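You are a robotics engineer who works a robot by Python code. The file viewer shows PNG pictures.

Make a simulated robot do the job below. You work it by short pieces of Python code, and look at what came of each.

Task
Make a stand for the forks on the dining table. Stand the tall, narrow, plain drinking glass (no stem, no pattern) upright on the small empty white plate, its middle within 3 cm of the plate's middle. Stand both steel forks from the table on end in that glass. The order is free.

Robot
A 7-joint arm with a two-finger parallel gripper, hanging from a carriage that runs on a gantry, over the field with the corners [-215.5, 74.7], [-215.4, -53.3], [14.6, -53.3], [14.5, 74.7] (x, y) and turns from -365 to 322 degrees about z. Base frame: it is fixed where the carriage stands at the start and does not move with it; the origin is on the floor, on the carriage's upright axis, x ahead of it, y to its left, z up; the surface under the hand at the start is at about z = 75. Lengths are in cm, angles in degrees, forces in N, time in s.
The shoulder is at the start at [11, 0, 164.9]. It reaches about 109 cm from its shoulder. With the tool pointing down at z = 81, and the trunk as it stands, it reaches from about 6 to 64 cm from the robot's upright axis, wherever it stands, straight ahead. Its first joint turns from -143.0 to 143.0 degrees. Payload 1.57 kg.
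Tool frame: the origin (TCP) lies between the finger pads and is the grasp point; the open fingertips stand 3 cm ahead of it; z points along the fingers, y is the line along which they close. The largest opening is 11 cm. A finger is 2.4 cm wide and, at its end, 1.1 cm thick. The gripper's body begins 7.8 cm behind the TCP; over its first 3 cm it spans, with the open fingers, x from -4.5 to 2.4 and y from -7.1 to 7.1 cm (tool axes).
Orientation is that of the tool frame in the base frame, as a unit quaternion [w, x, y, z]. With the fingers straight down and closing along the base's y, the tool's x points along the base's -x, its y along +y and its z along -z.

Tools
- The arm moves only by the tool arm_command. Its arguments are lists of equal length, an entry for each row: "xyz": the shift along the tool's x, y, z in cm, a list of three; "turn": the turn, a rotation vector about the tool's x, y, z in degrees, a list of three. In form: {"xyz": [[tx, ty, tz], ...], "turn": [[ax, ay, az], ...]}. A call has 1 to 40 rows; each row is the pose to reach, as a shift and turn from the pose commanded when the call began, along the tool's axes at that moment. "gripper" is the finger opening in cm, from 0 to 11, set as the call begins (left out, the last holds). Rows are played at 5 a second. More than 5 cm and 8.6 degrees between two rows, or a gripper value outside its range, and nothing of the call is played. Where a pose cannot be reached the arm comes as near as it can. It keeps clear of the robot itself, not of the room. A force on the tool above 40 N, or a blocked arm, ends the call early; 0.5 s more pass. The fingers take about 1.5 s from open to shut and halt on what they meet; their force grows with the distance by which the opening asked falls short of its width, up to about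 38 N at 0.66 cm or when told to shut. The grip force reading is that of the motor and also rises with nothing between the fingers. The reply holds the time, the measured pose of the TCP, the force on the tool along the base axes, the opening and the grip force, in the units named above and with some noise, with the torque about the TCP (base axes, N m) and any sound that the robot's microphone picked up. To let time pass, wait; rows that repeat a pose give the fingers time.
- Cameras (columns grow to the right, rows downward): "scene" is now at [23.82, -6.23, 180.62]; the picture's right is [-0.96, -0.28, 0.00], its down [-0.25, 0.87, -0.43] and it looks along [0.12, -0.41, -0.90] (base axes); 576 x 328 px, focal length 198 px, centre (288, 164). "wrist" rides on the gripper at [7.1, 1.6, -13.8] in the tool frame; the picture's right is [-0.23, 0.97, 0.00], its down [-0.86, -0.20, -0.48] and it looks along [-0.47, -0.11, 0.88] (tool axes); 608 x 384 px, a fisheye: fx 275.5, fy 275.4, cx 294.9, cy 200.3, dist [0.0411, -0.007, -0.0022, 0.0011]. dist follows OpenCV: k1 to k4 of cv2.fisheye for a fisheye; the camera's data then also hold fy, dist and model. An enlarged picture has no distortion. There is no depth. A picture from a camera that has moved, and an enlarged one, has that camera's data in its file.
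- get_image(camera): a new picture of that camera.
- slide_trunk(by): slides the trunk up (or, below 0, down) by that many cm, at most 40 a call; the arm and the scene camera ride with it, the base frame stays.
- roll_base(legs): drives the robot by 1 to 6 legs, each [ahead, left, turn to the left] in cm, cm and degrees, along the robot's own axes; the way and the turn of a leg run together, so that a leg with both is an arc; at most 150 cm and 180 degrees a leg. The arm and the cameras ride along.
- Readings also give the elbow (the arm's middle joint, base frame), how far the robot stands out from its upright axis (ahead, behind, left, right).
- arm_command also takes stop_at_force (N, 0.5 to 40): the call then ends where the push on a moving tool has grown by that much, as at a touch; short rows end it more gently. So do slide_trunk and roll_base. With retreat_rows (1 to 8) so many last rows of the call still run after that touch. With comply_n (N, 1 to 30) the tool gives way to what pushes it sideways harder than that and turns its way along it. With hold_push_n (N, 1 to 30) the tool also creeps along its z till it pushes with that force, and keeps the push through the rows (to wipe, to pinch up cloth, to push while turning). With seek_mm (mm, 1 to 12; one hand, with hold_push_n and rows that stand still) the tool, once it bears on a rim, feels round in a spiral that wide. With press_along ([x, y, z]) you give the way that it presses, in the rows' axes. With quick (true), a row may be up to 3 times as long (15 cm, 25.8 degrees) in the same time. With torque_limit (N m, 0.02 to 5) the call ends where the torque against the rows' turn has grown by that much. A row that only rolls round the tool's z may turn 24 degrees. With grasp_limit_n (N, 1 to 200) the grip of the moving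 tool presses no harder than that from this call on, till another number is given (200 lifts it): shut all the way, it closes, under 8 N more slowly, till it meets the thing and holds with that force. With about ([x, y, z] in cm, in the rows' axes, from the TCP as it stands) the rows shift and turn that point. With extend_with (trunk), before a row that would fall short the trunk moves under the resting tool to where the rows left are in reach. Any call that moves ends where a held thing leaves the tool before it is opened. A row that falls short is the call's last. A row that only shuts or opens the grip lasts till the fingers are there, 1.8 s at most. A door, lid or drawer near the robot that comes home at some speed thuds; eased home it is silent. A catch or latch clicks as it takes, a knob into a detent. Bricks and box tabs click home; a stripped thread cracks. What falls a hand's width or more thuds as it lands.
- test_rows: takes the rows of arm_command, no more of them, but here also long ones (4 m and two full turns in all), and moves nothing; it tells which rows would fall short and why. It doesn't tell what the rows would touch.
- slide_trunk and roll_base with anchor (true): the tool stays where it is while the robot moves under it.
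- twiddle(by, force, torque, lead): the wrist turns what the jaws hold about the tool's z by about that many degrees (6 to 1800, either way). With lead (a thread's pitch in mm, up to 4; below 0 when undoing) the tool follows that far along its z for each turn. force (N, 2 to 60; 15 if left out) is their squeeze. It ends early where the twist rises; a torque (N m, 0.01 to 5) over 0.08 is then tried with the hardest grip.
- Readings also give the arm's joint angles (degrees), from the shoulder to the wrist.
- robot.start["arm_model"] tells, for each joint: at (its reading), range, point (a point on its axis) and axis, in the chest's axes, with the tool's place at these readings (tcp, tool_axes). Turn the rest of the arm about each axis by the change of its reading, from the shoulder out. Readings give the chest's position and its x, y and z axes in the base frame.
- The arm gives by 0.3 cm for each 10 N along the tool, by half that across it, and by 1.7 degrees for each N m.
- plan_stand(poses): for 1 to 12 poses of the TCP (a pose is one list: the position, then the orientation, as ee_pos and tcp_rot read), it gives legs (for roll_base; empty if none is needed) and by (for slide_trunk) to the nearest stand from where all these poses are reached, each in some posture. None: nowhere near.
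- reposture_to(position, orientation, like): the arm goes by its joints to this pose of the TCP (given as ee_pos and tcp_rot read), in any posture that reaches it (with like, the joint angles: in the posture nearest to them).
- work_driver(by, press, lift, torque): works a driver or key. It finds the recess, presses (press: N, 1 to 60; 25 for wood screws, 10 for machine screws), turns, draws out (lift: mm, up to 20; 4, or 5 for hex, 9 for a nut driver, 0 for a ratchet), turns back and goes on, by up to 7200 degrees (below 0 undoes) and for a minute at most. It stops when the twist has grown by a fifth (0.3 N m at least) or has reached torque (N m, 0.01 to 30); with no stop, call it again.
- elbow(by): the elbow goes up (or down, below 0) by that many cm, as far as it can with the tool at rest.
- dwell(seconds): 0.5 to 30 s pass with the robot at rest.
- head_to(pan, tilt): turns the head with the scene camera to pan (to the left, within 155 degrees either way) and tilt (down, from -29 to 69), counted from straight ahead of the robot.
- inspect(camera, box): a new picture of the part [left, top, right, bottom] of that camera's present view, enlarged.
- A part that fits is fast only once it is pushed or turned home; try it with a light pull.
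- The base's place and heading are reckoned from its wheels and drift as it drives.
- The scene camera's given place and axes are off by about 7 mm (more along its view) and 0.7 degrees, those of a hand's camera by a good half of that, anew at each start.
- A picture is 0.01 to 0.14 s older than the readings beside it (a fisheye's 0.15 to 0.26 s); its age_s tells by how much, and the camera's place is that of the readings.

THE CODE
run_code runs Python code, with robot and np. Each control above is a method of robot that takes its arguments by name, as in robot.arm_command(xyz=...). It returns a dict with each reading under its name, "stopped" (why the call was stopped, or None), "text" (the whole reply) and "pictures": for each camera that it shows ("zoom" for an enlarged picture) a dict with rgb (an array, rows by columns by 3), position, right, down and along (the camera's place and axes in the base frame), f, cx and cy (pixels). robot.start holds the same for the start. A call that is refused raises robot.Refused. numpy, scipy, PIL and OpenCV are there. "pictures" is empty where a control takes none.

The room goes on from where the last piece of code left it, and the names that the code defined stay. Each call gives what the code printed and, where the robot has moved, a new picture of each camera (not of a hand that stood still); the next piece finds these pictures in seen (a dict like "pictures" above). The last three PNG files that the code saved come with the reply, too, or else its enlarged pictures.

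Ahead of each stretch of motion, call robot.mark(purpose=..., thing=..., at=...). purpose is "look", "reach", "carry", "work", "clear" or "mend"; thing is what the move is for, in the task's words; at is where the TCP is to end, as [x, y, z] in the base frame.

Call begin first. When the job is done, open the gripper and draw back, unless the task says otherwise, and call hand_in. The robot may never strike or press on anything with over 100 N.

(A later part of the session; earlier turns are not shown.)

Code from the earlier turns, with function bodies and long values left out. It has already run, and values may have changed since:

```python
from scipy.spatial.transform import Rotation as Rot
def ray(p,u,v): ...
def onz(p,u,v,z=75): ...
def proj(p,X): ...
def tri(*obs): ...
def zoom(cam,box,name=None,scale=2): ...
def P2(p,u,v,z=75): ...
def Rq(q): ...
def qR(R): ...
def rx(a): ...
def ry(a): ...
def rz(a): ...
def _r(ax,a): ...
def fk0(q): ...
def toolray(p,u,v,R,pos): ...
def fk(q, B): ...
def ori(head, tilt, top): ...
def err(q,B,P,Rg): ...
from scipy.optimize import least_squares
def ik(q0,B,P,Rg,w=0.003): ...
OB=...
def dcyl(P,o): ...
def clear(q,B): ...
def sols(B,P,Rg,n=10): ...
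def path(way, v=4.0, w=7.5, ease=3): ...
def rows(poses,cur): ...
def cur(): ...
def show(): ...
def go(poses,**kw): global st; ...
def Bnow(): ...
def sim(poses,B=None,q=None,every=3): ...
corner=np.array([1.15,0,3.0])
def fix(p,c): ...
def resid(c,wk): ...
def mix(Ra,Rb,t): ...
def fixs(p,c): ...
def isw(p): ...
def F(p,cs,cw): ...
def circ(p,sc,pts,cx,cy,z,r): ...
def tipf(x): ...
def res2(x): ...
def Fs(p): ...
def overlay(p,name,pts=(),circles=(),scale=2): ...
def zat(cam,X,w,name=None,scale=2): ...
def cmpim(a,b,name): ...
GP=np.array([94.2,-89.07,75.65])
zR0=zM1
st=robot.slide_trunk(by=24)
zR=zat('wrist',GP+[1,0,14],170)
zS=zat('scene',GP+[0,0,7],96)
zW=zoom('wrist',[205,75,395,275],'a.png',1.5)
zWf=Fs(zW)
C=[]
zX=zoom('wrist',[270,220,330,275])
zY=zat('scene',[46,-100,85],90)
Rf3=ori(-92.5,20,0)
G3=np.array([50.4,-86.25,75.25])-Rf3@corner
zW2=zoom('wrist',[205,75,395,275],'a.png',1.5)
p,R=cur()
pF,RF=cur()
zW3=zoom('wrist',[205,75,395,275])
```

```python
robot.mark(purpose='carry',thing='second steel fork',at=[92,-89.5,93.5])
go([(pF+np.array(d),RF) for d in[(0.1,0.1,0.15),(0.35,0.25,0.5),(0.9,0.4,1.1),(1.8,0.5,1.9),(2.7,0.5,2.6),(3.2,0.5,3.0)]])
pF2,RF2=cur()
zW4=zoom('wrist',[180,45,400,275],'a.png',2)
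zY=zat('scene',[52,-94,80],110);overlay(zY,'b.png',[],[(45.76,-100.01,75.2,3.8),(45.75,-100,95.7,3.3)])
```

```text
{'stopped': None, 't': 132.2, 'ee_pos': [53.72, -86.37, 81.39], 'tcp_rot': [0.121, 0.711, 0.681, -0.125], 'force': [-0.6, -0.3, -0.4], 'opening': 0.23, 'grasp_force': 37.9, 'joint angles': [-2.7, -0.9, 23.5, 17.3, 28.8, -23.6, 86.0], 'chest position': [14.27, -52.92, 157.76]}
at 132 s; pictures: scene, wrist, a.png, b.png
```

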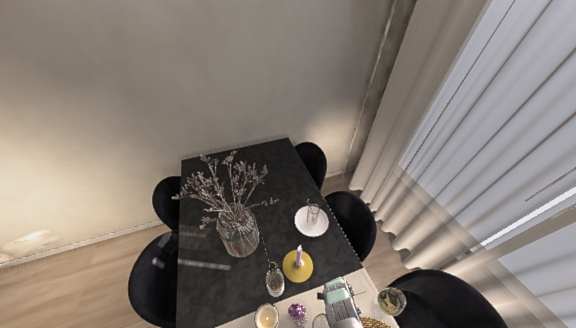

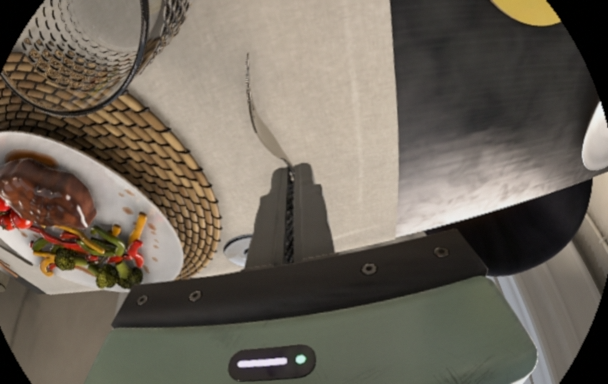

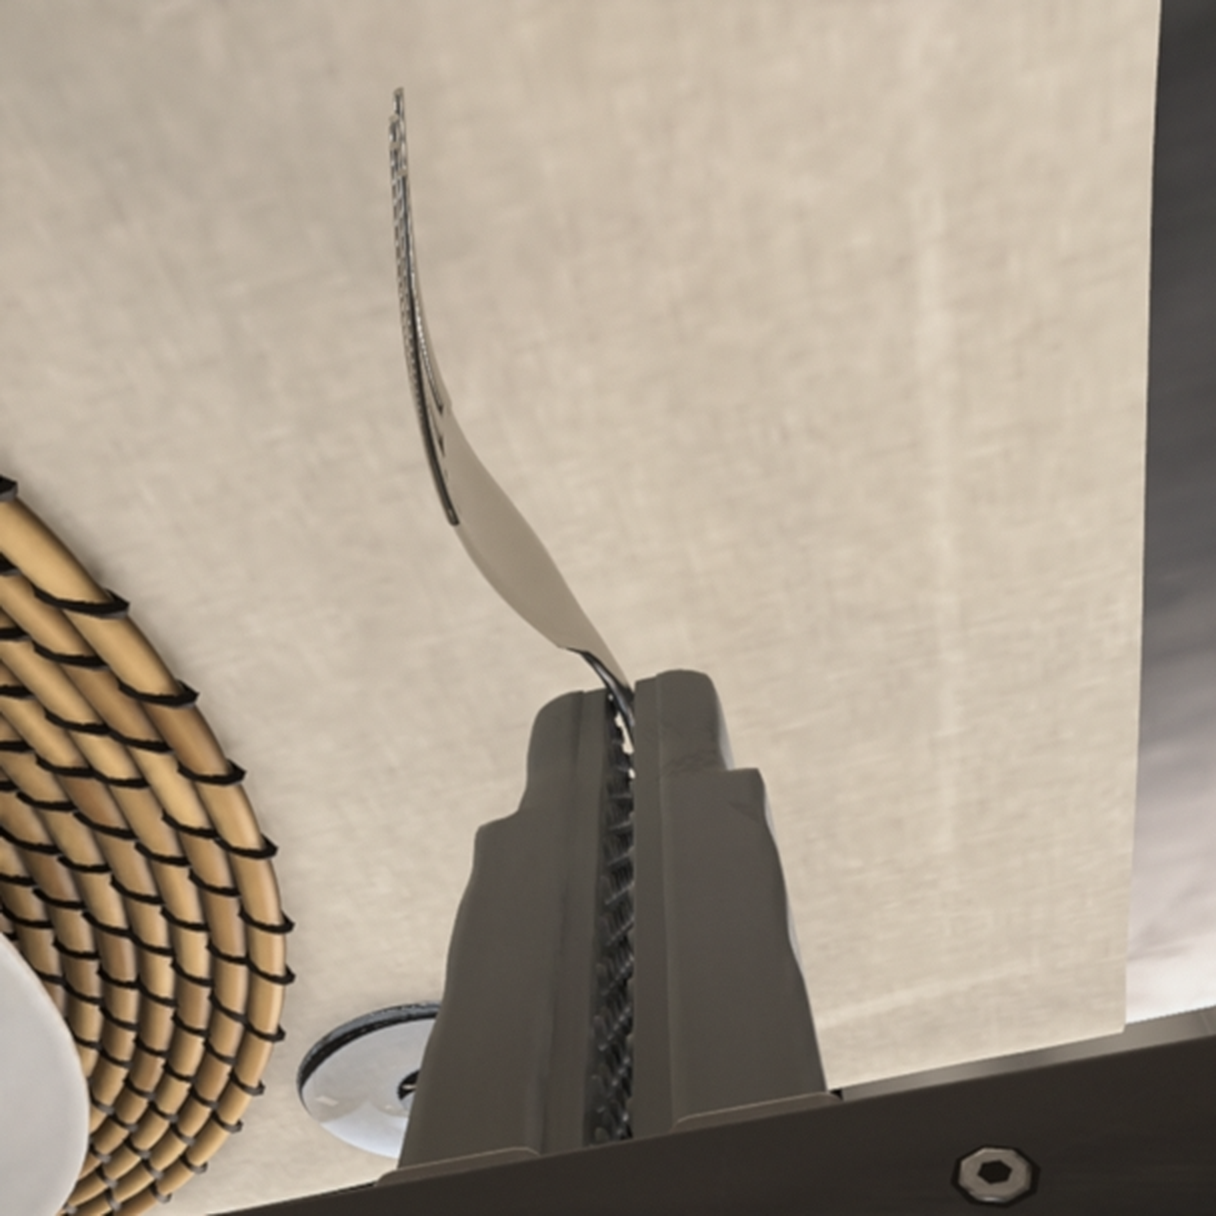

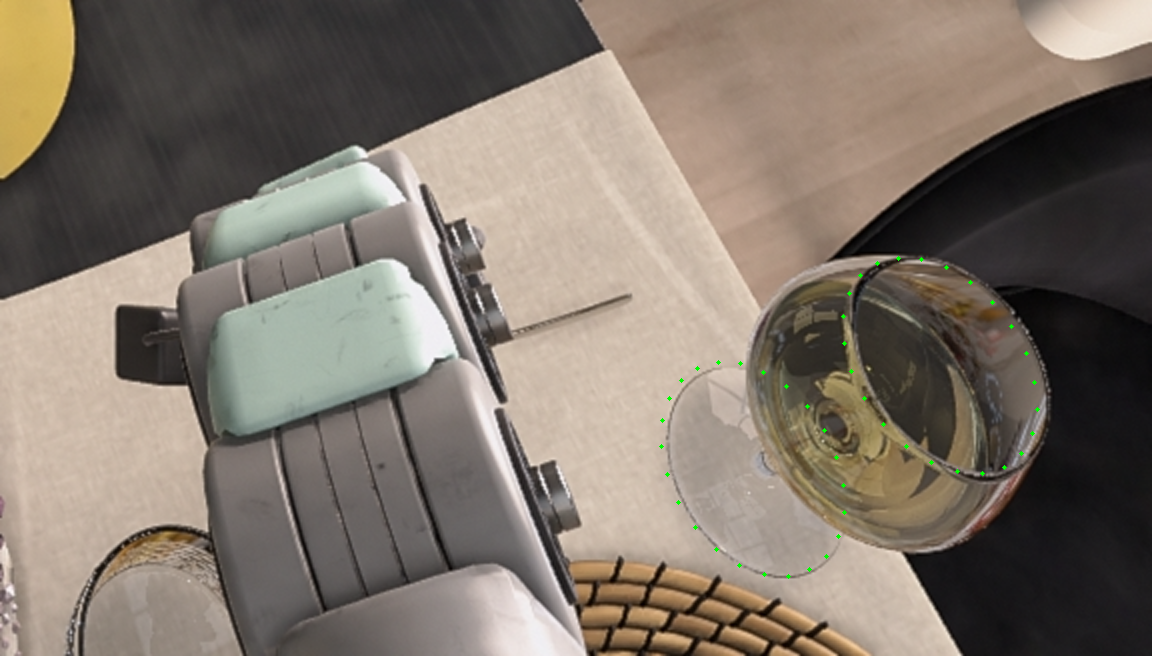

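```python
zW4f=Fs(zW4);zYf=Fs(zY)
# side profile in the plane of the fork, from the wrist picture
Sx=np.array([0,0.8,2.3,5,7.3,9.3,10.9,12.1,13,14.2,15.9,17.5,19.05]);Hx=np.array([.08,.1,.2,.35,.55,.85,1.0,.95,.65,.22,.12,.4,.85]);Wx=np.array([.4,.86,.82,.68,.55,.42,.33,.33,.55,1.2,1.25,1.15,1.02])
def fpt(s_,w): return np.array([s_,w,np.interp(s_,Sx,Hx)])
n0=RF.T@(np.array([50.3,-87.6,76.1])-pF);n0[1]=0;a0=RF.T@np.array([0.04,1,0]);a0[1]=0;a0/=np.linalg.norm(a0);print(n0,a0)
F0=np.stack([a0,np.cross([0,1,0],a0),[0,1,0]],1)
def f2tool(x,s_,w=0): return n0+x[:3]+Rot.from_rotvec(x[3:6],degrees=True).as_matrix()@F0@(fpt(s_,w)-fpt(10.9,0))
sg=1 if F0[2,1]<0 else -1   # side nearer to the camera
obs2=[(zW4f,399,88,pF2,RF2,19.05,-sg*.96),(zW4f,403,172,pF2,RF2,19.05,sg*.96),(zYf,632,296,pF2,RF2,0,0)]
def res3(x):
    out=[x[:3]/[.3,.05,.3]*.1,x[3:]/[5,10,5]*.1]
    for p,u,v,pp,RR,s_,w in obs2:
        o,d=ray(p,u/2,v/2);out.append(np.cross(pp+RR@f2tool(x,s_,w)-o,d)*(1 if isw(p) else .6))
    return np.concatenate(out)
r3=least_squares(res3,np.zeros(6));X2=r3.x;print(X2,r3.fun[6:])
for s_ in(0,10.9,15,19):print(s_,f2tool(X2,s_),pF2+RF2@f2tool(X2,s_))
overlay(zW4,'a.png',[pF2+RF2@f2tool(X2,s_,k*np.interp(s_,Sx,Wx)) for s_ in np.arange(0,19.1,.5) for k in(-1,1)],[],1.5)
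e1,er=tri((Fs(zR),333/1.5,258/1.5),(Fs(zS),532/2,132/2),(Fs(zR0),62,22));print('fork1 end',e1,er,np.degrees(np.arctan2(*(e1-GP)[1::-1])))
print('tines',[P2(Fs(zS),u,v,76.95)-GP for u,v in[(606,436),(627,403)]])
```

```text
[0.11 0.   2.71] [ 0.94  0.   -0.34]
[ 0.53  0.   -0.04  1.04  0.55 -1.95] [ 0.07  0.02 -0.02 -0.02 -0.02  0.01  0.02 -0.01  0.01]
0 [-9.59 -0.64  6.5 ] [ 52.61 -97.57  78.56]
10.9 [0.64 0.   2.67] [ 53.71 -86.69  78.66]
15 [ 4.45 -0.93  1.21] [ 52.96 -82.57  78.73]
19 [ 8.21 -0.37 -0.19] [ 53.69 -78.58  78.76]
fork1 end [ 98.17 -86.96  94.81] [0.07, 0.07, 0.14] 27.929688799491522
tines [array([-2.75, -0.52,  1.3 ]), array([-1.49, -2.25,  1.3 ])]
at 132 s; pictures: a.png
```

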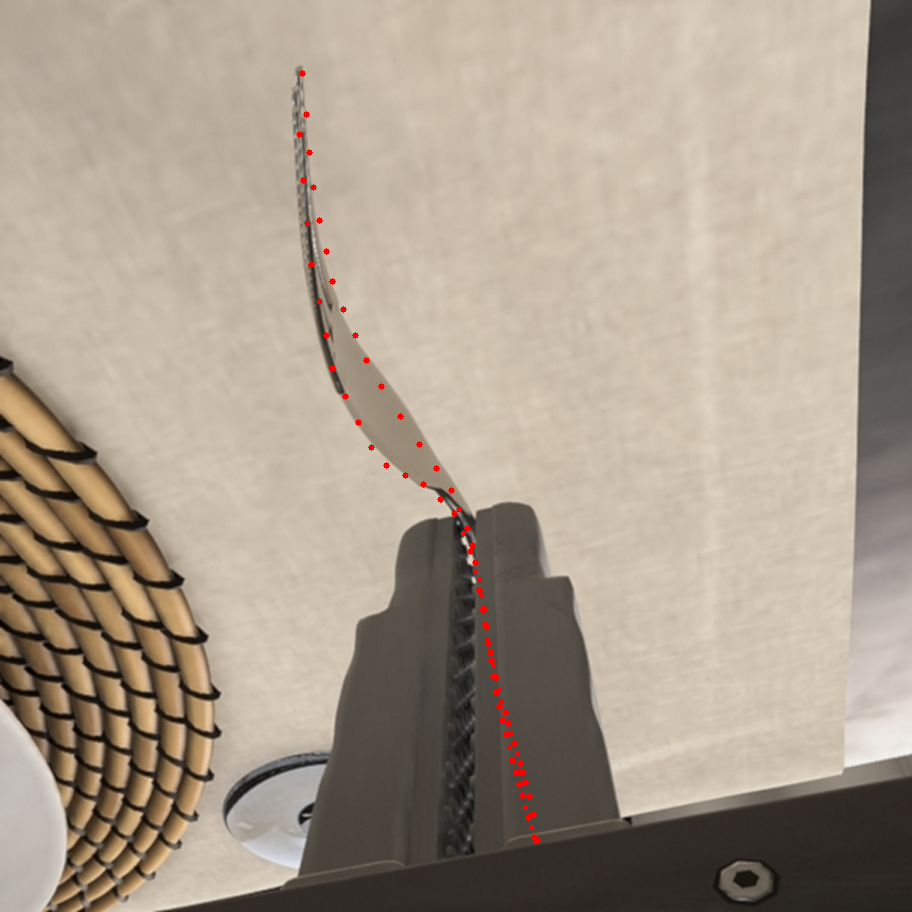

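```python
from scipy.optimize import differential_evolution
from scipy.spatial import cKDTree
GP=np.array([94.25,-89.07,75.65]);RIM=90.15;RIN=2.98
def fork1pts():
    t=GP+[-2.2,-1.3,1.2];a=t-e1;L=np.linalg.norm(a);a/=L;w=np.cross(a,[0,0,1]);w/=np.linalg.norm(w);n=np.cross(w,a)
    if n[2]<0:n=-n
    return np.array([e1+a*s_*L/19.05+n*(np.interp(s_,Sx,Hx)-.08-.77*s_/19.05)+w*k*np.interp(s_,Sx,Wx) for s_ in np.arange(0,19.06,.15) for k in np.linspace(-1,1,11)])
K1=cKDTree(fork1pts())
def f2pts(): return np.array([f2tool(X2,s_,k*np.interp(s_,Sx,Wx)) for s_ in np.arange(0,19.06,.3) for k in np.linspace(-1,1,5)])
F2=f2pts()
def fing(g): return np.array([[x_,sg_*(g/2+t_*(1.1 if z_>1.0 else 1.6)),z_] for x_ in np.linspace(-1.2,1.2,7) for z_ in np.arange(3,-5,-.25) for t_ in(0,.5,1) for sg_ in(-1,1)])
FG=fing(1.8)
def dglass(P):
    r=np.hypot(P[:,0]-GP[0],P[:,1]-GP[1]);dz=P[:,2]-RIM
    return np.where(dz<0,RIN-r,np.hypot(np.maximum(np.maximum(RIN-r,r-3.25),0),dz)).min()
def pose(x):
    R=_r(2,x[0])@_r(0,x[2])@ori(0,x[1],1);return GP+[x[3],x[4],x[5]]-R@f2tool(X2,0),R
def margins(P,R):
    a=P+FG@R.T;b=P+F2@R.T
    return np.array([dglass(a),K1.query(a[a[:,0]>92])[0].min()-.12,dglass(b)-.12,K1.query(b)[0].min()-.25])
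def cost(x):
    m=margins(*pose(x));return x[5]+20*np.maximum(np.array([.45,.4,.3,.25])-m,0).sum()
for lo,hi in((-15,0),(0,15)):
    r_=differential_evolution(cost,[(12,28),(50,72),(lo,hi),(-2.5,1),(-2.5,2.5),(1.5,7)],seed=1,maxiter=45,popsize=10,polish=False)
    P,R=pose(r_.x);print(r_.x,margins(P,R),P,'neck',P+R@f2tool(X2,10.9)-GP,'D',P+R@[-1.2,0,3])
```

```text
[ 12.05  58.6  -14.73  -0.05  -2.2    5.32] [0.45 0.48 0.54 0.27] [ 93.17 -89.12  92.33] neck [ 1.52  0.29 15.86] D [ 95.2  -89.36  89.83]
[22.23 58.34  5.3  -1.62  1.42  4.92] [0.46 1.12 0.43 0.26] [ 92.81 -89.41  92.04] neck [ 0.94  0.71 15.53] D [ 94.5  -88.46  89.45]
at 132 s; pictures: none, as the robot has not moved
```

```python
from scipy.optimize import minimize
FG=fing(1.5)
best=[]
for x0_ in([22,58,5,-1.6,1.4,4.9],[15,62,8,-1.0,1.8,4],[28,60,6,-1.2,1.6,4],[18,60,-12,0,-2.1,4.5],[28,64,-14,0.5,-2.1,4.5]):
    r_=minimize(lambda x:x[5],x0_,method='COBYLA',constraints=[{'type':'ineq','fun':lambda x:np.r_[margins(*pose(x))-[.35,.35,.25,.15],x[0]-10,30-x[0],15-abs(x[2]),68-x[1]]}],options=dict(rhobeg=.6,maxiter=700))
    P,R=pose(r_.x);best.append(r_.x);print(r_.x,margins(P,R),P,'neck',P+R@f2tool(X2,10.9)-GP,'D',P+R@[-1.2,0,3])
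```

```text
[21.86 57.64  5.7  -1.68  1.41  4.69] [0.35 0.94 0.39 0.15] [ 92.9  -89.45  91.8 ] neck [ 1.03  0.67 15.26] D [ 94.56 -88.5   89.19]
[15.   61.98  8.   -1.17  2.36  4.73] [0.17 1.19 0.13 0.27] [ 92.46 -89.19  91.7 ] neck [ 0.75  0.66 15.36] D [ 94.38 -88.32  89.25]
[28.11 59.83  6.03 -1.37  1.51  4.67] [0.35 0.91 0.66 0.15] [ 93.04 -89.57  91.75] neck [ 1.07  0.81 15.31] D [ 94.67 -88.4   89.22]
[ 18.   60.  -12.    0.   -2.1   5.1] [0.37 0.99 0.59 0.31] [ 92.9  -89.74  92.18] neck [ 1.21 -0.01 15.77] D [ 94.96 -89.62  89.7 ]
[ 27.98  63.92 -13.78   1.01  -2.18   4.92] [0.15 1.34 0.4  0.22] [ 92.83 -90.15  91.86] neck [ 1.02  0.05 15.62] D [ 95.02 -89.63  89.53]
at 132 s; pictures: none, as the robot has not moved
```

```python
xi=np.array([21,58.3,5.5,-1.62,1.43,4.8]);FG=fing(1.6)
Pin,Rin=pose(xi)
print(np.min([margins(Pin+[0,0,h],Rin) for h in np.arange(0,18,.5)],0))
Ppre=Pin+[0,0,18.5]
p,R=cur()
pb=path([cur(),(np.array([58,-87,87]),R),(np.array([63,-90,99]),mix(R,Rin,.2)),(np.array([75,-92,108]),mix(R,Rin,.62)),(Ppre,Rin)],v=3.0,w=5)
q=sim(pb);B=Bnow();print(clear(q,(B[0],B[1],0,B[3]-18.5)))
print({k:round(min(dcyl(P+F2@R_.T,o).min() for P,R_ in pb),1) for k,o in OB.items()})
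t=robot.test_rows(**rows(pb+[(Ppre-[0,0,1],Rin)],cur()))['text'];print(t)
robot.mark(purpose='carry',thing='second steel fork',at=Pin.round(1).tolist())
ok=t=='every row is in reach' and clear(q,(B[0],B[1],0,B[3]-18.5))[0][1]>6 and min(min(dcyl(P+F2@R_.T,o).min() for P,R_ in pb) for o in OB.values())>2
if ok:
    go(pb)
    p,R=cur()
    zZ=zat('scene',GP+[0,0,20],110);overlay(zZ,'a.png',[p+R@f2tool(X2,s_) for s_ in(0,5,19)],[(*GP[:2],RIM,3.25)])
    zW5=zoom('wrist',[180,45,400,275]);cmpim(zW4,zW5,'b.png')
```

```text
[0.38 1.06 0.42 0.2 ]
0 [ 54. -86.  82.] [ -3.  -1.  24.  17.  29. -24.  85.] 0.0 [('tumbA', 7.1), ('wineA', 8.9)]
3 [ 58. -87.  87.] [ -2.   1.  26.  18.  33. -27.  85.] 0.0 [('candle', 9.8), ('wineA', 10.1)]
6 [ 61. -89.  95.] [  8.   4.  30.  20.  48. -30.  83.] 0.0 [('candle', 10.1), ('wineA', 11.5)]
9 [ 65. -90. 101.] [ 14.   8.  30.  18.  56. -32.  82.] 0.0 [('wineA', 14.7), ('candle', 15.6)]
12 [ 68. -91. 105.] [ 17.  11.  27.  16.  59. -33.  82.] 0.0 [('candle', 16.0), ('wineA', 18.8)]
15 [ 73. -92. 107.] [ 21.  15.  24.  13.  59. -33.  84.] 0.0 [('candle', 16.2), ('wineA', 22.0)]
18 [ 78. -92. 109.] [ 26.  18.  20.  10.  59. -31.  86.] 0.0 [('candle', 16.9), ('twig3', 24.1)]
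21 [ 84. -91. 110.] [ 32.  20.  13.   6.  59. -28.  88.] 0.0 [('candle', 18.4), ('twig3', 20.5)]
24 [ 91. -90. 110.] [ 45.  24.   2.  -1.  62. -22.  84.] 0.64 [('twig3', 17.3), ('candle', 17.9)]
25 [ 92. -90. 110.] [ 45.  24.   2.  -1.  65. -21.  85.] 1.06 [('twig3', 16.7), ('candle', 17.7)]
26 [ 93. -89. 110.] [ 44.  24.   2.  -1.  66. -21.  85.] 1.28 [('twig3', 16.4), ('candle', 17.7)]
[('candle', 12.0), ('wineA', 14.8)]
{'bottle': np.float64(18.8), 'candle': np.float64(10.1), 'vase': np.float64(28.6), 'wineA': np.float64(3.1), 'wineB': np.float64(56.2), 'cglass': np.float64(21.9), 'tumbA': np.float64(4.6), 'tumbB': np.float64(26.1), 'twig': np.float64(29.5), 'twig2': np.float64(49.3), 'twig3': np.float64(17.3)}
would fall short: row 25, 26, 27, 28 (row 25: the arm can't take that pose from this posture; short by 1.5 cm and 3.0 degrees; the last pose is in reach with the trunk moved by -5.0 cm; with extend_with the robot looks for a place from which the rows are in reach)
at 132 s; pictures: scene, wrist
```

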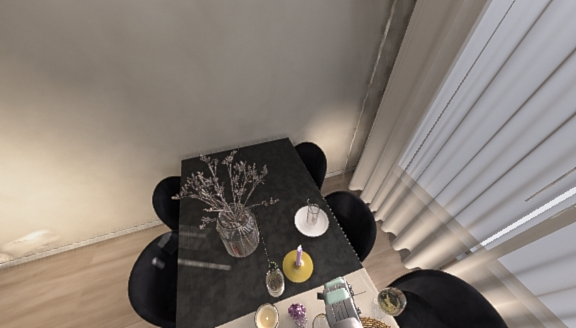

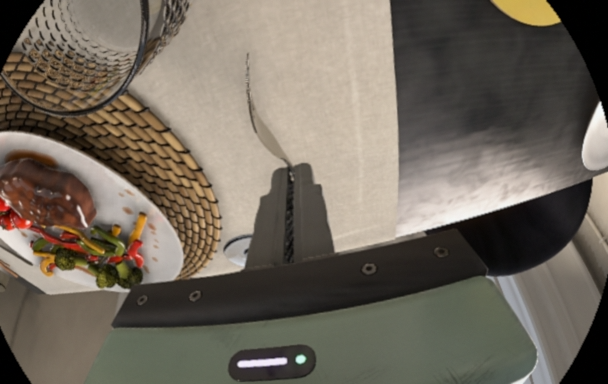

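```python
r_=minimize(lambda y:-(margins(*pose(np.r_[17,y,4.85]))-[.35,.35,.25,.15]).min(),[58.3,5.5,-1.55,1.5],method='Nelder-Mead',options=dict(maxiter=400))
xi=np.r_[17,r_.x,4.85];Pin,Rin=pose(xi)
print(xi,np.min([margins(Pin+[0,0,h],Rin) for h in np.arange(0,18,.5)],0))
Ppre=Pin+[0,0,22.5]
p,R=cur()
pb=path([cur(),(np.array([58,-87,87]),R),(np.array([63,-90,99]),mix(R,Rin,.2)),(np.array([75,-92,110]),mix(R,Rin,.62)),(Ppre,Rin)],v=3.0,w=5)
q=sim(pb,every=5);B=Bnow();cl=clear(q,(B[0],B[1],0,B[3]-22.5));print(cl)
t=robot.test_rows(**rows(pb+[(Ppre-[0,0,2],Rin)],cur()))['text'];print(t)
robot.mark(purpose='carry',thing='second steel fork',at=Pin.round(1).tolist())
if t=='every row is in reach' and cl[0][1]>6:
    go(pb)
    p,R=cur()
    zZ=zat('scene',GP+[0,0,24],120);overlay(zZ,'a.png',[p+R@f2tool(X2,s_) for s_ in(0,5,19)],[(*GP[:2],RIM,3.25)])
    zW5=zoom('wrist',[180,45,400,275]);cmpim(zW4,zW5,'b.png')
```

```text
[17.   58.97  5.09 -1.52  1.62  4.85] [0.46 1.13 0.36 0.26]
0 [ 54. -86.  82.] [ -3.  -1.  24.  17.  29. -24.  85.] 0.0 [('tumbA', 7.1), ('wineA', 8.9)]
5 [ 60. -88.  93.] [  5.   3.  29.  20.  44. -29.  84.] 0.0 [('candle', 9.0), ('wineA', 10.7)]
10 [ 66. -91. 103.] [ 16.   9.  29.  18.  59. -32.  84.] 0.0 [('candle', 16.2), ('wineA', 16.4)]
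15 [ 73. -92. 109.] [ 21.  14.  25.  14.  63. -33.  89.] 0.0 [('candle', 16.7), ('wineA', 23.2)]
20 [ 82. -91. 112.] [ 25.  18.  20.  10.  66. -30.  97.] 0.0 [('candle', 19.0), ('twig3', 21.7)]
25 [ 92. -89. 114.] [ 29.  20.  12.   5.  70. -24. 100.] 0.0 [('twig3', 17.1), ('candle', 20.4)]
26 [ 93. -89. 114.] [ 30.  21.  11.   5.  70. -24. 100.] 0.0 [('twig3', 16.9), ('candle', 20.4)]
[('candle', 12.2), ('wineA', 12.8)]
every row is in reach
{'stopped': None, 't': 138.7, 'ee_pos': [92.52, -88.78, 114.28], 'tcp_rot': [-0.115, 0.864, 0.109, 0.477], 'force': [-1.1, 1.3, -0.9], 'opening': 0.23, 'grasp_force': 38.0, 'joint angles': [24.3, 21.3, 14.6, 3.7, 72.3, -23.9, 97.8], 'chest position': [14.26, -52.92, 157.73]}
at 139 s; pictures: scene, wrist, a.png, b.png
```

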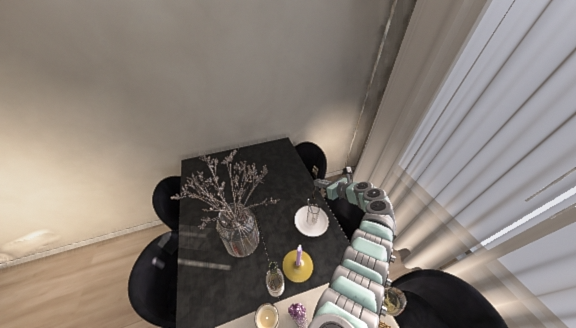

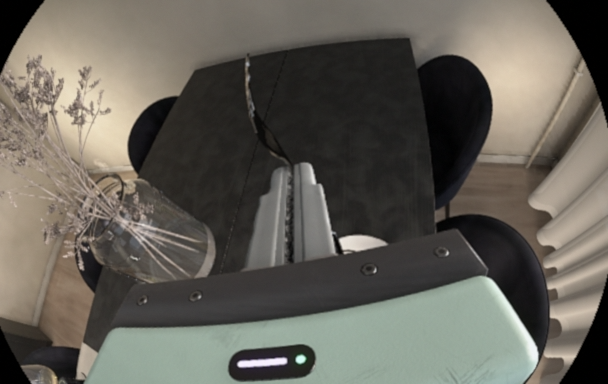

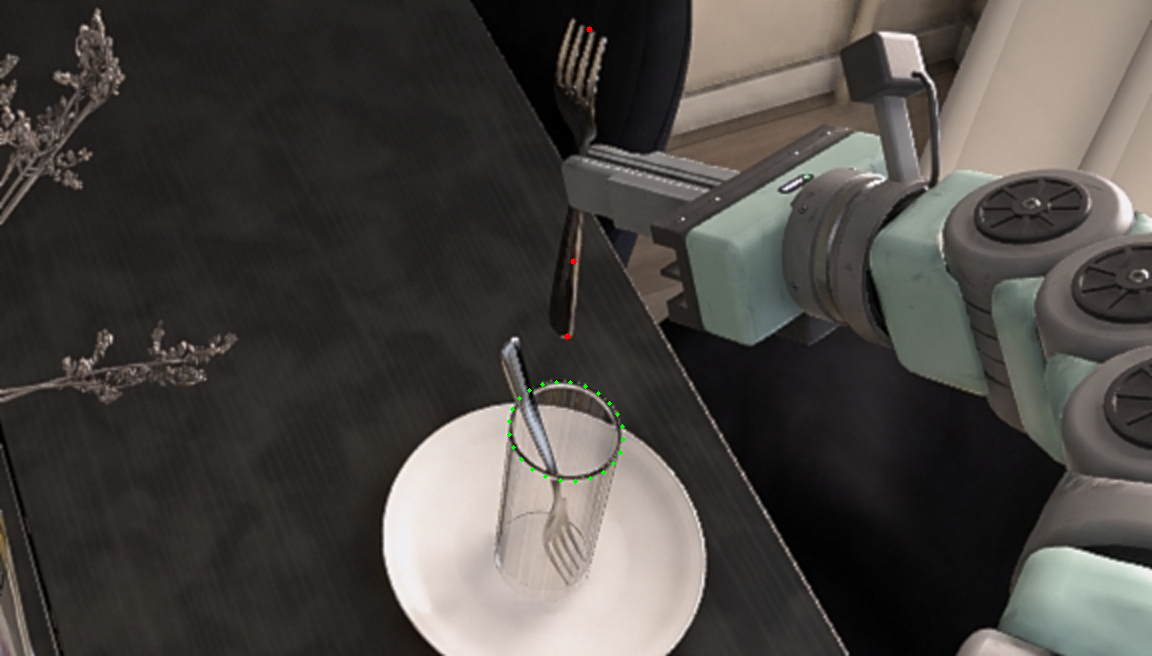

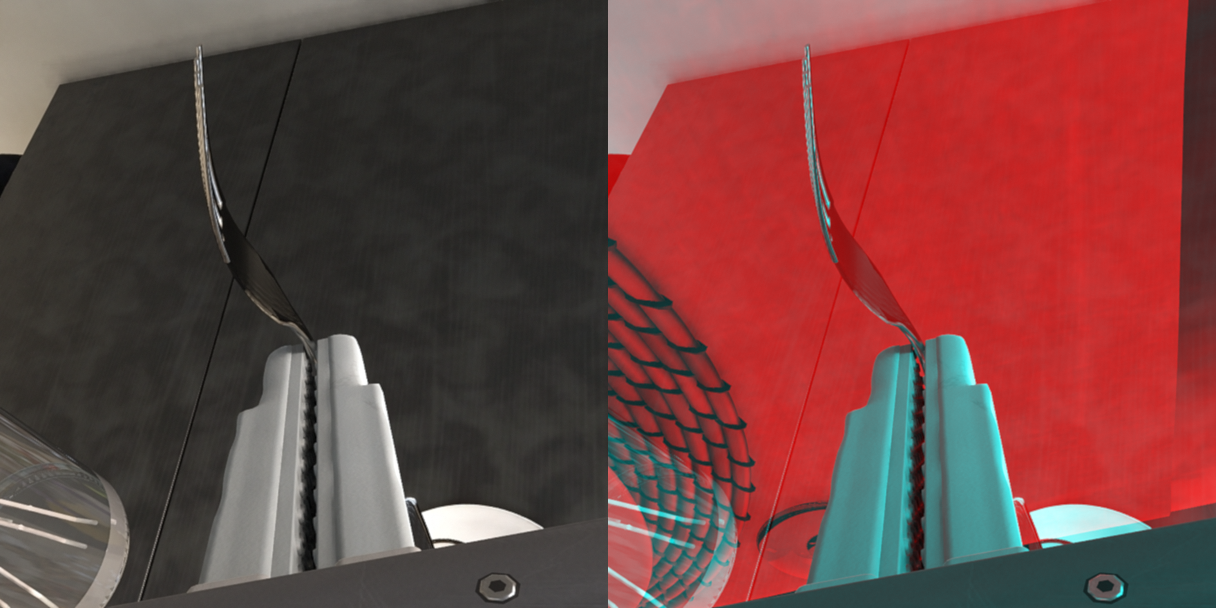

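```python
p,R=cur();print(Ppre,p,np.degrees(Rot.from_matrix(R@Rin.T).as_rotvec()))
zZ2=zat('scene',p+R@f2tool(X2,0)+[0,0,-3],70);overlay(zZ2,'a.png',[p+R@f2tool(X2,s_,k*np.interp(s_,Sx,Wx)) for s_ in(0,1,3,5) for k in(-1,1)]+[p+R@[1.15,0,3]],[(*GP[:2],RIM,3.25)],2.4)
E=p+R@f2tool(X2,0);print('end',E-GP,onz(Fs(zZ),564/2,338/2,E[2])-GP)
print(np.min([margins(p-[0,0,h],R) for h in np.arange(8,22.3,.5)],0))
```

```text
[ 92.61 -89.23 114.47] [ 92.52 -88.78 114.28] [0.23 0.42 0.47]
end [-1.71  2.11 27.17] [-1.74  2.32 27.17]
[ 0.02  1.25 -0.06  0.63]
at 139 s; pictures: a.png
```

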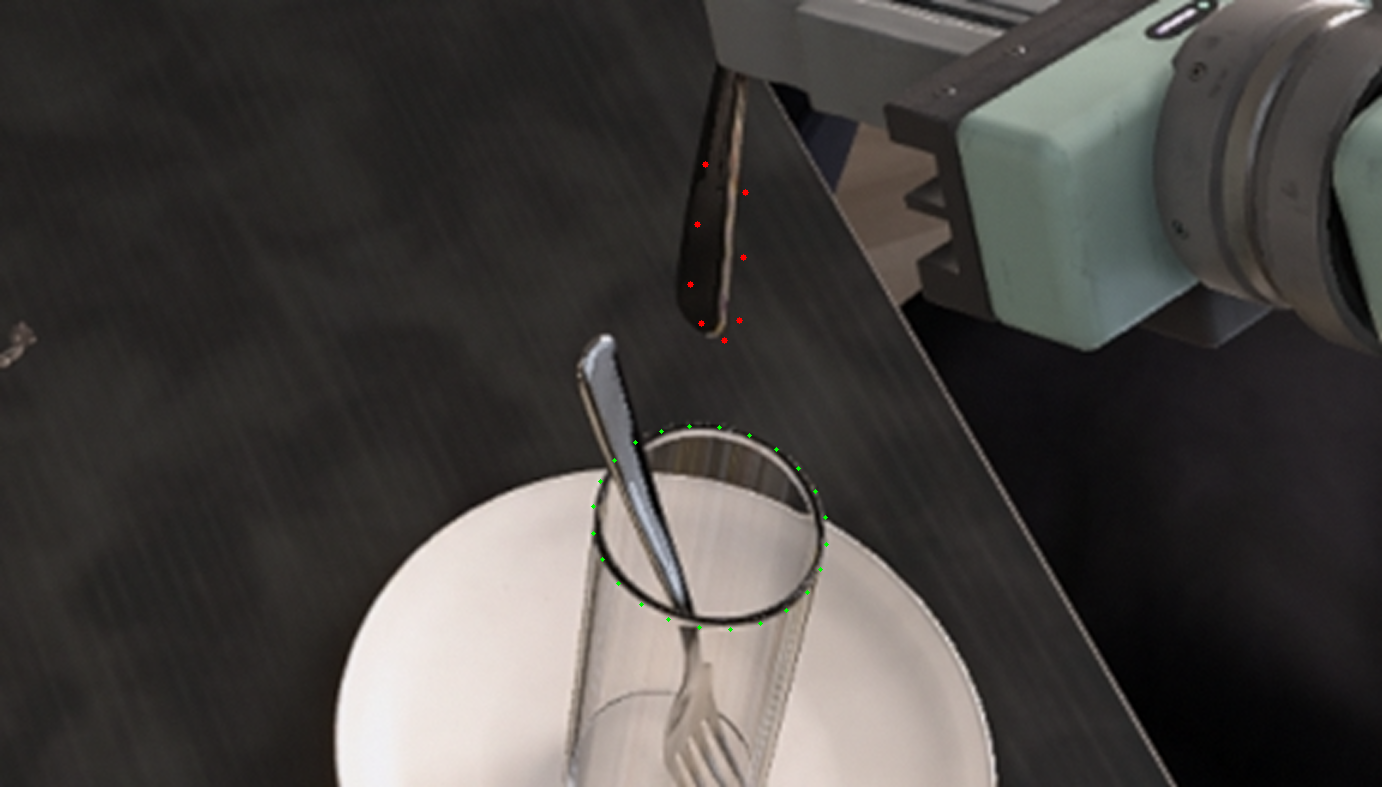

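```python
go([(p+np.array([0.25,-0.88,-2.0])*t,R) for t in(.25,.7,1)])
st=robot.slide_trunk(by=-9.3);show()
p,R=cur();E=p+R@f2tool(X2,0);print('end',E-GP)
zZ2=zat('scene',E+[0,0,0],84);overlay(zZ2,'a.png',[p+R@f2tool(X2,s_,k*np.interp(s_,Sx,Wx)) for s_ in(0,1,3,5,19) for k in(-1,1)]+[p+R@[1.15,0,3]],[(*GP[:2],RIM,3.25)],2.4)
print(np.min([margins(p-[0,0,h],R) for h in np.arange(0,p[2]-Pin[2],.25)],0))
zW5=zoom('wrist',[230,150,390,280]);overlay(zW5,'b.png',[e1],[(*GP[:2],RIM,3.25)],1.5)
```

```text
{'stopped': None, 't': 139.6, 'ee_pos': [92.85, -89.86, 112.59], 'tcp_rot': [-0.113, 0.863, 0.106, 0.481], 'force': [-0.2, -0.2, -1.9], 'opening': 0.23, 'grasp_force': 37.6, 'joint angles': [33.8, 23.6, 8.6, 0.0, 69.7, -21.9, 88.4], 'chest position': [14.27, -52.93, 157.73]}
{'stopped': None, 't': 141.3, 'ee_pos': [92.81, -89.92, 103.29], 'tcp_rot': [-0.113, 0.863, 0.107, 0.48], 'force': [0.0, -0.3, -1.0], 'opening': 0.23, 'grasp_force': 38.5, 'joint angles': [33.3, 23.5, 8.9, 0.1, 69.7, -22.0, 88.6], 'chest position': [14.3, -53.02, 148.36]}
end [-1.34  0.96 16.18]
[ 0.13  1.21  0.8  -0.2 ]
at 141 s; pictures: scene, wrist, a.png, b.png
```

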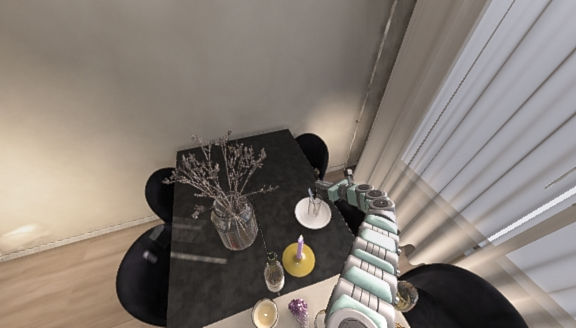

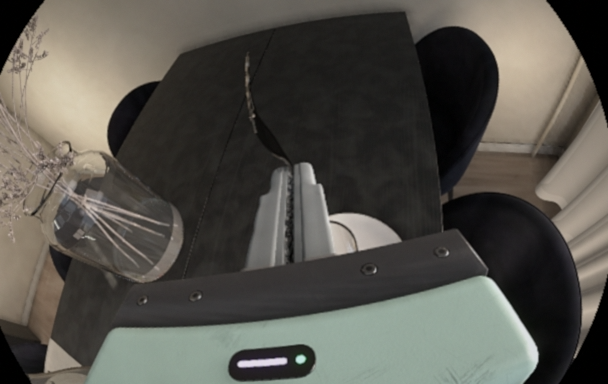

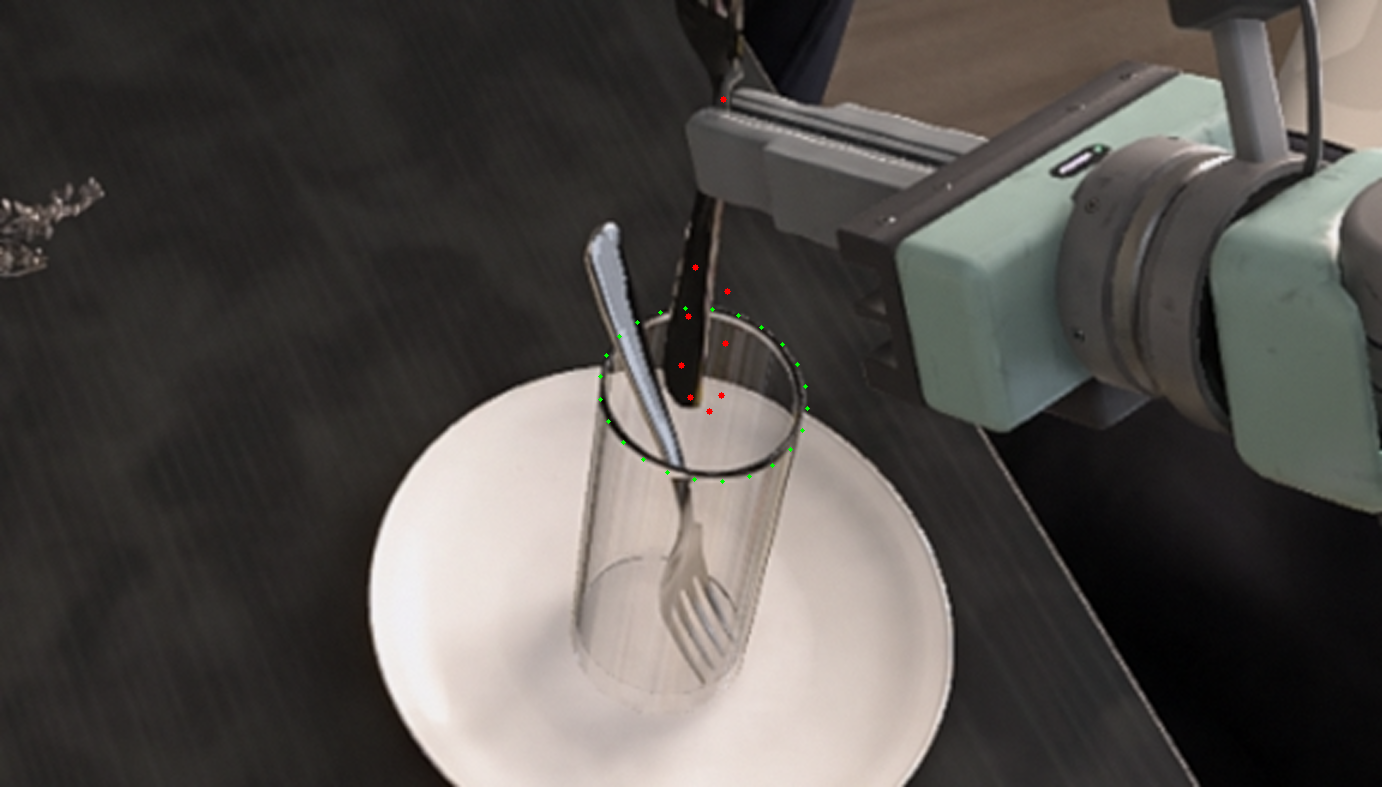

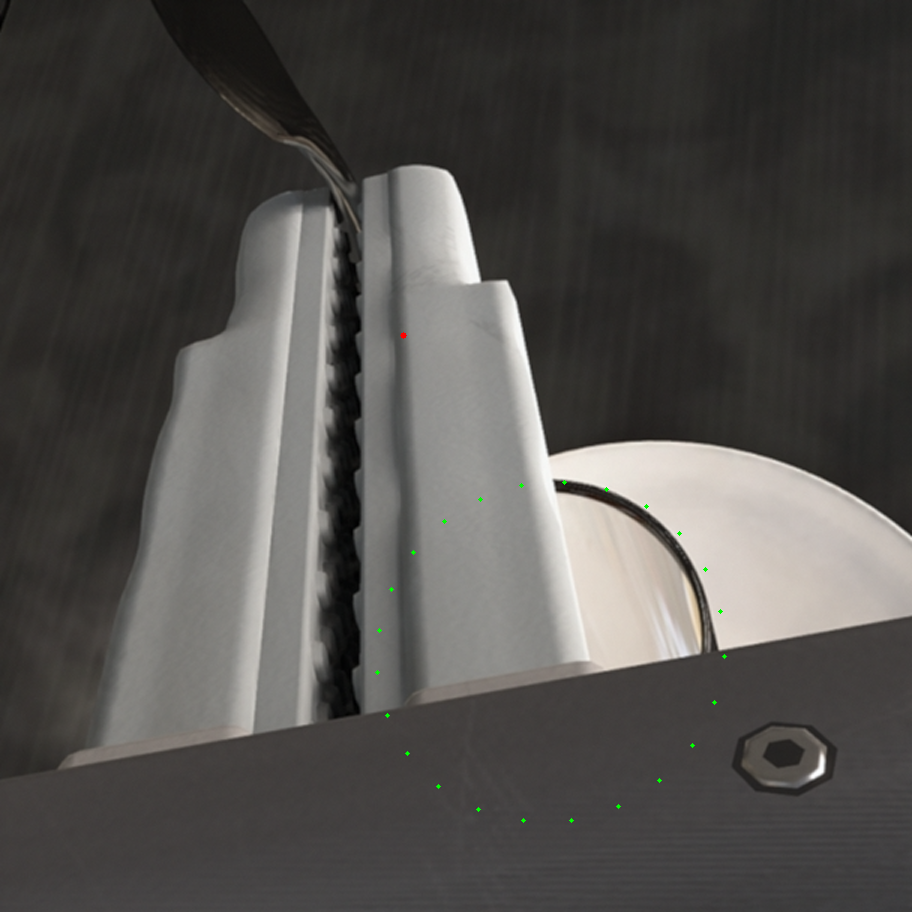

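```python
p,R=cur()
print(onz(Fs(zZ2),683/2.4,404/2.4,E[2])-GP)
obs2+=[(Fs(zZ2),683/1.2,404/1.2,p,R,0,0),(Fs(zZ),563,337,np.array([92.52,-88.78,114.28]),Rq([-0.115,0.864,0.109,0.477]),0,0)]
r3=least_squares(res3,X2);X2=r3.x;F2=f2pts();print(X2,r3.fun[6:],f2tool(X2,0))
print('end',p+R@f2tool(X2,0)-GP)
for dy in(0,.2,.4):
    for zf_ in(92.0,92.4,92.8): print(dy,zf_,np.min([margins(p+[-dy/3,dy,-h],R) for h in np.linspace(0,p[2]-zf_,40)],0))
```

```text
[-1.17  1.45 16.18]
[ 0.53 -0.02  0.15  0.91  1.11 -1.61] [ 0.09  0.05 -0.03  0.02  0.   -0.   -0.02 -0.07  0.03  0.14 -0.    0.08  0.01  0.06 -0.02] [-9.54 -0.72  6.79]
end [-1.11  1.13 16.08]
0 92.0 [ 0.09  1.2   0.95 -0.17]
0 92.4 [ 0.49  1.35  0.95 -0.2 ]
0 92.8 [ 0.88  1.49  0.95 -0.18]
0.2 92.0 [ 0.21  1.18  0.8  -0.17]
0.2 92.4 [ 0.52  1.32  0.8  -0.1 ]
0.2 92.8 [ 0.91  1.47  0.8  -0.03]
0.4 92.0 [ 0.32  1.19  0.64 -0.02]
0.4 92.4 [0.61 1.33 0.64 0.05]
0.4 92.8 [0.84 1.47 0.64 0.13]
at 141 s; pictures: none, as the robot has not moved
```

```python
go([(p+np.array([-0.25,0.33,-0.3]),R)])
p,R=cur();print('end',p+R@f2tool(X2,0)-GP)
m=np.min([margins(p-[0,0,h],R) for h in np.linspace(0,p[2]-92.3,40)],0);print(m)
if m[0]>0.25 and m[2]>0.45:
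    st=robot.slide_trunk(by=round(92.3-p[2],2),stop_at_force=3);show()
p,R=cur();E=p+R@f2tool(X2,0);print('end',E-GP,margins(p,R))
zZ3=zat('scene',GP+[0,0,12],90);overlay(zZ3,'a.png',[E],[(*GP[:2],RIM,3.25)],2.4)
zW5=zoom('wrist',[200,45,420,280]);overlay(zW5,'b.png',[e1],[(*GP[:2],RIM,3.25)],1.5)
```

```text
{'stopped': None, 't': 142.3, 'ee_pos': [92.51, -89.61, 102.96], 'tcp_rot': [-0.113, 0.863, 0.107, 0.481], 'force': [-0.8, -1.4, 0.6], 'opening': 0.23, 'grasp_force': 38.4, 'joint angles': [31.5, 22.9, 10.0, 0.7, 70.6, -22.3, 89.4], 'chest position': [14.31, -53.02, 148.35]}
end [-1.39  1.44 15.75]
[0.45 1.46 0.55 0.12]
{'stopped': None, 't': 149.4, 'ee_pos': [92.57, -89.51, 92.15], 'tcp_rot': [-0.114, 0.864, 0.107, 0.479], 'force': [0.3, -0.4, 0.6], 'opening': 0.23, 'grasp_force': 37.9, 'joint angles': [31.7, 22.9, 9.9, 0.6, 70.6, -22.2, 89.2], 'chest position': [14.32, -52.88, 137.82]}
end [-1.39  1.56  4.94] [0.42 1.34 0.51 0.11]
at 149 s; pictures: scene, wrist, a.png, b.png
```

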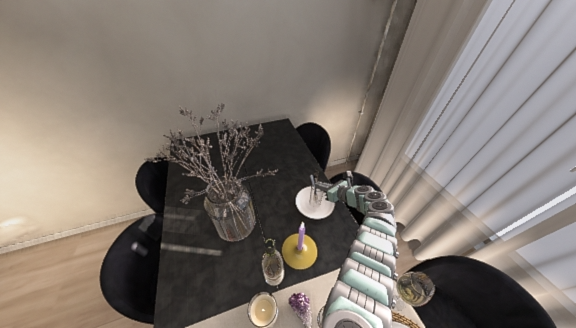

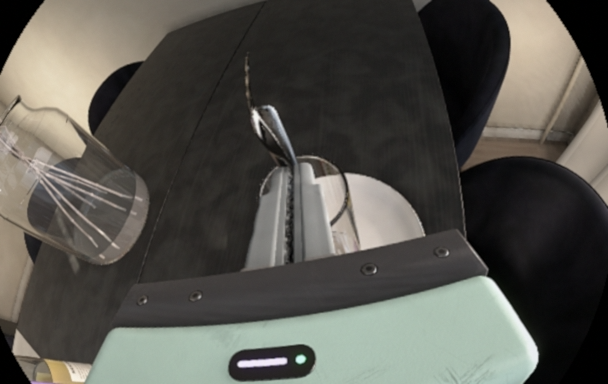

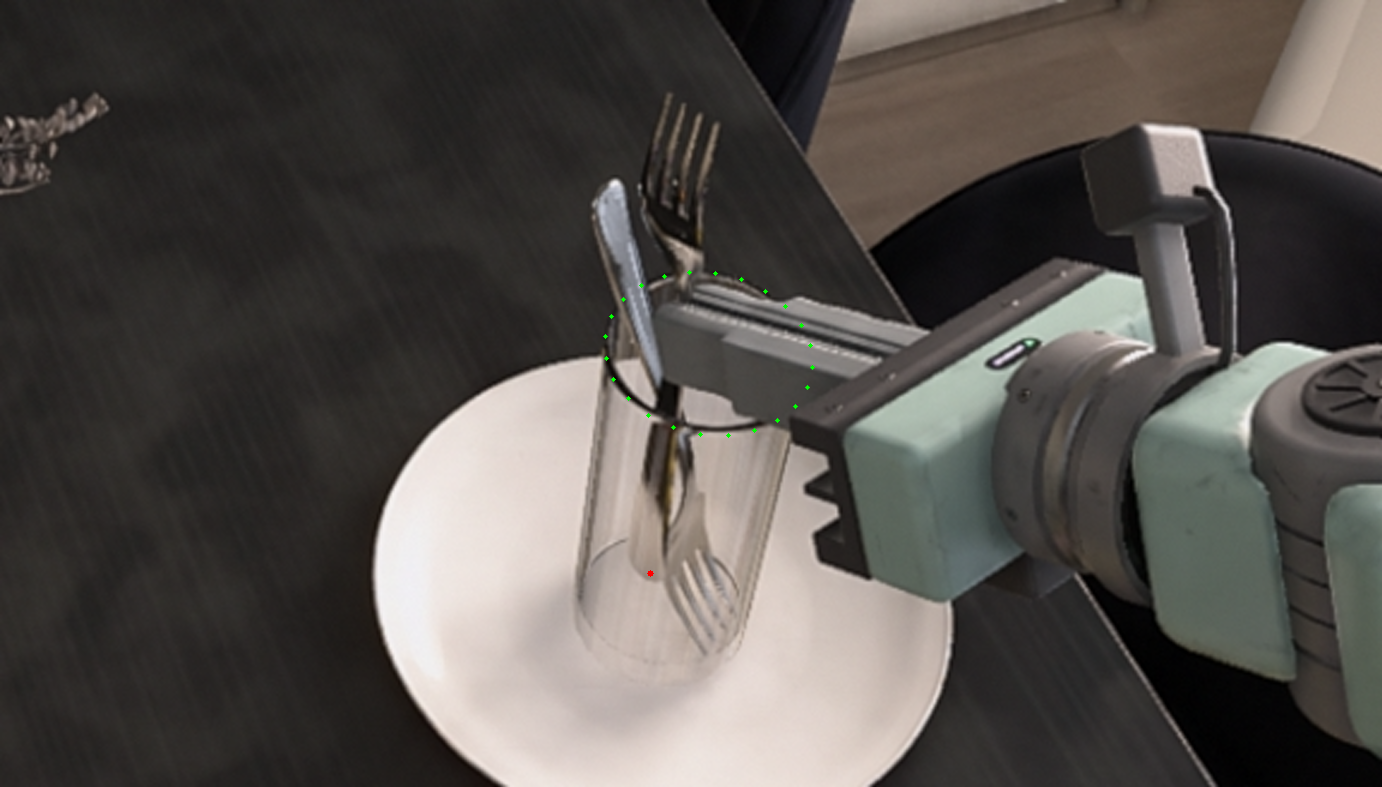

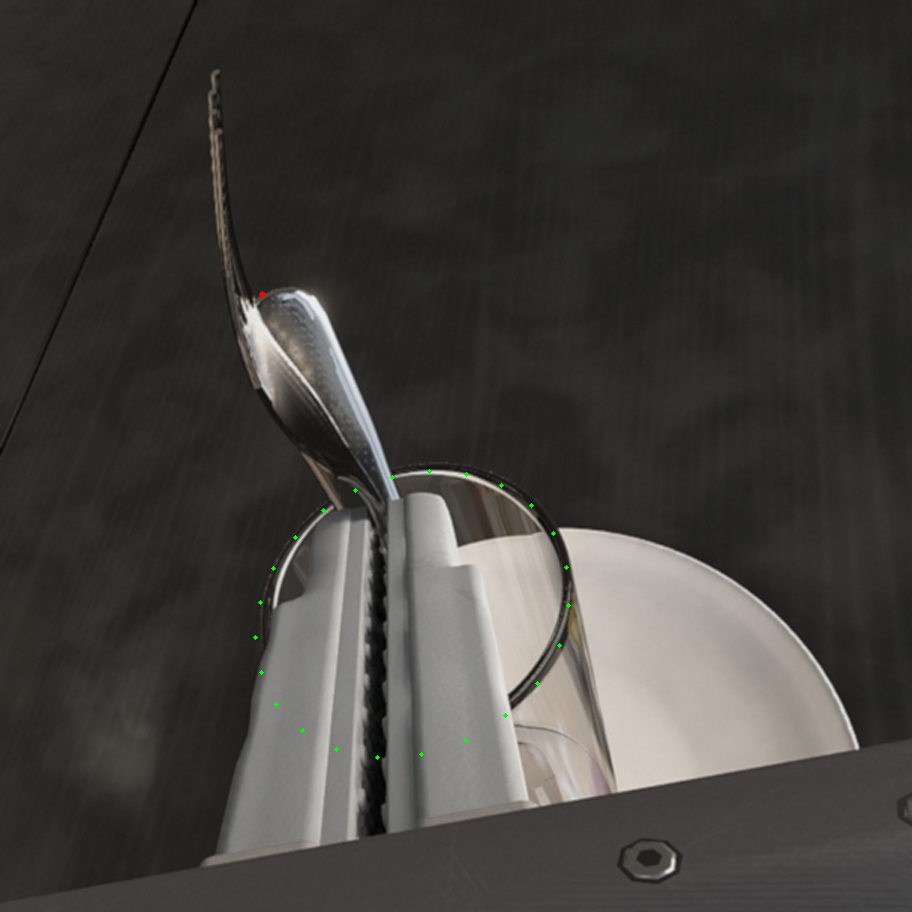

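```python
p,R=cur()
robot.mark(purpose='clear',thing='second steel fork',at=p.round(1).tolist())
go([(p,R)],gripper=1.6)
print(st['text'])
zZ3=zat('scene',GP+[0,0,12],90);overlay(zZ3,'a.png',[],[(*GP[:2],RIM,3.25)],2.4)
zW5=zoom('wrist',[200,45,420,280]);overlay(zW5,'b.png',[],[(*GP[:2],RIM,3.25)],1.5)
```

```text
{'stopped': None, 't': 150.2, 'ee_pos': [92.46, -89.66, 92.2], 'tcp_rot': [-0.114, 0.864, 0.107, 0.479], 'force': [-0.6, 0.0, 0.5], 'opening': 1.66, 'grasp_force': 0.0, 'joint angles': [32.1, 23.0, 9.7, 0.5, 70.5, -22.1, 88.9], 'chest position': [14.33, -52.88, 137.82]}
t: 150.2
ee_pos: [92.46, -89.66, 92.2]
tcp_rot: [-0.114, 0.864, 0.107, 0.479]
force: [-0.6, 0.0, 0.5]
mean force: [0.23, 0.09, -0.23]
ft_torque: [-0.03, 0.0, 0.03]
opening: 1.66
grasp_force: 0.0
joint angles: [32.1, 23.0, 9.7, 0.5, 70.5, -22.1, 88.9]
elbow: [55.74, -83.83, 114.65]
joints allow a turn about the tool's z of: [90.0, -270.0]
trunk travel left (down, up): [-31.5, 28.0]
robot x, y, heading: [14.28, -53.12, 0.0]
stands out: [81.9, 14.0, 10.5, 48.7]
chest position: [14.33, -52.88, 137.82]
chest axes: [[1.0, -0.0002, 0.0], [0.0002, 1.0, 0.0], [0.0, 0.0, 1.0]]
head pan, tilt: [-20.1, 45.0]
at 150 s; pictures: scene, wrist, a.png, b.png
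```

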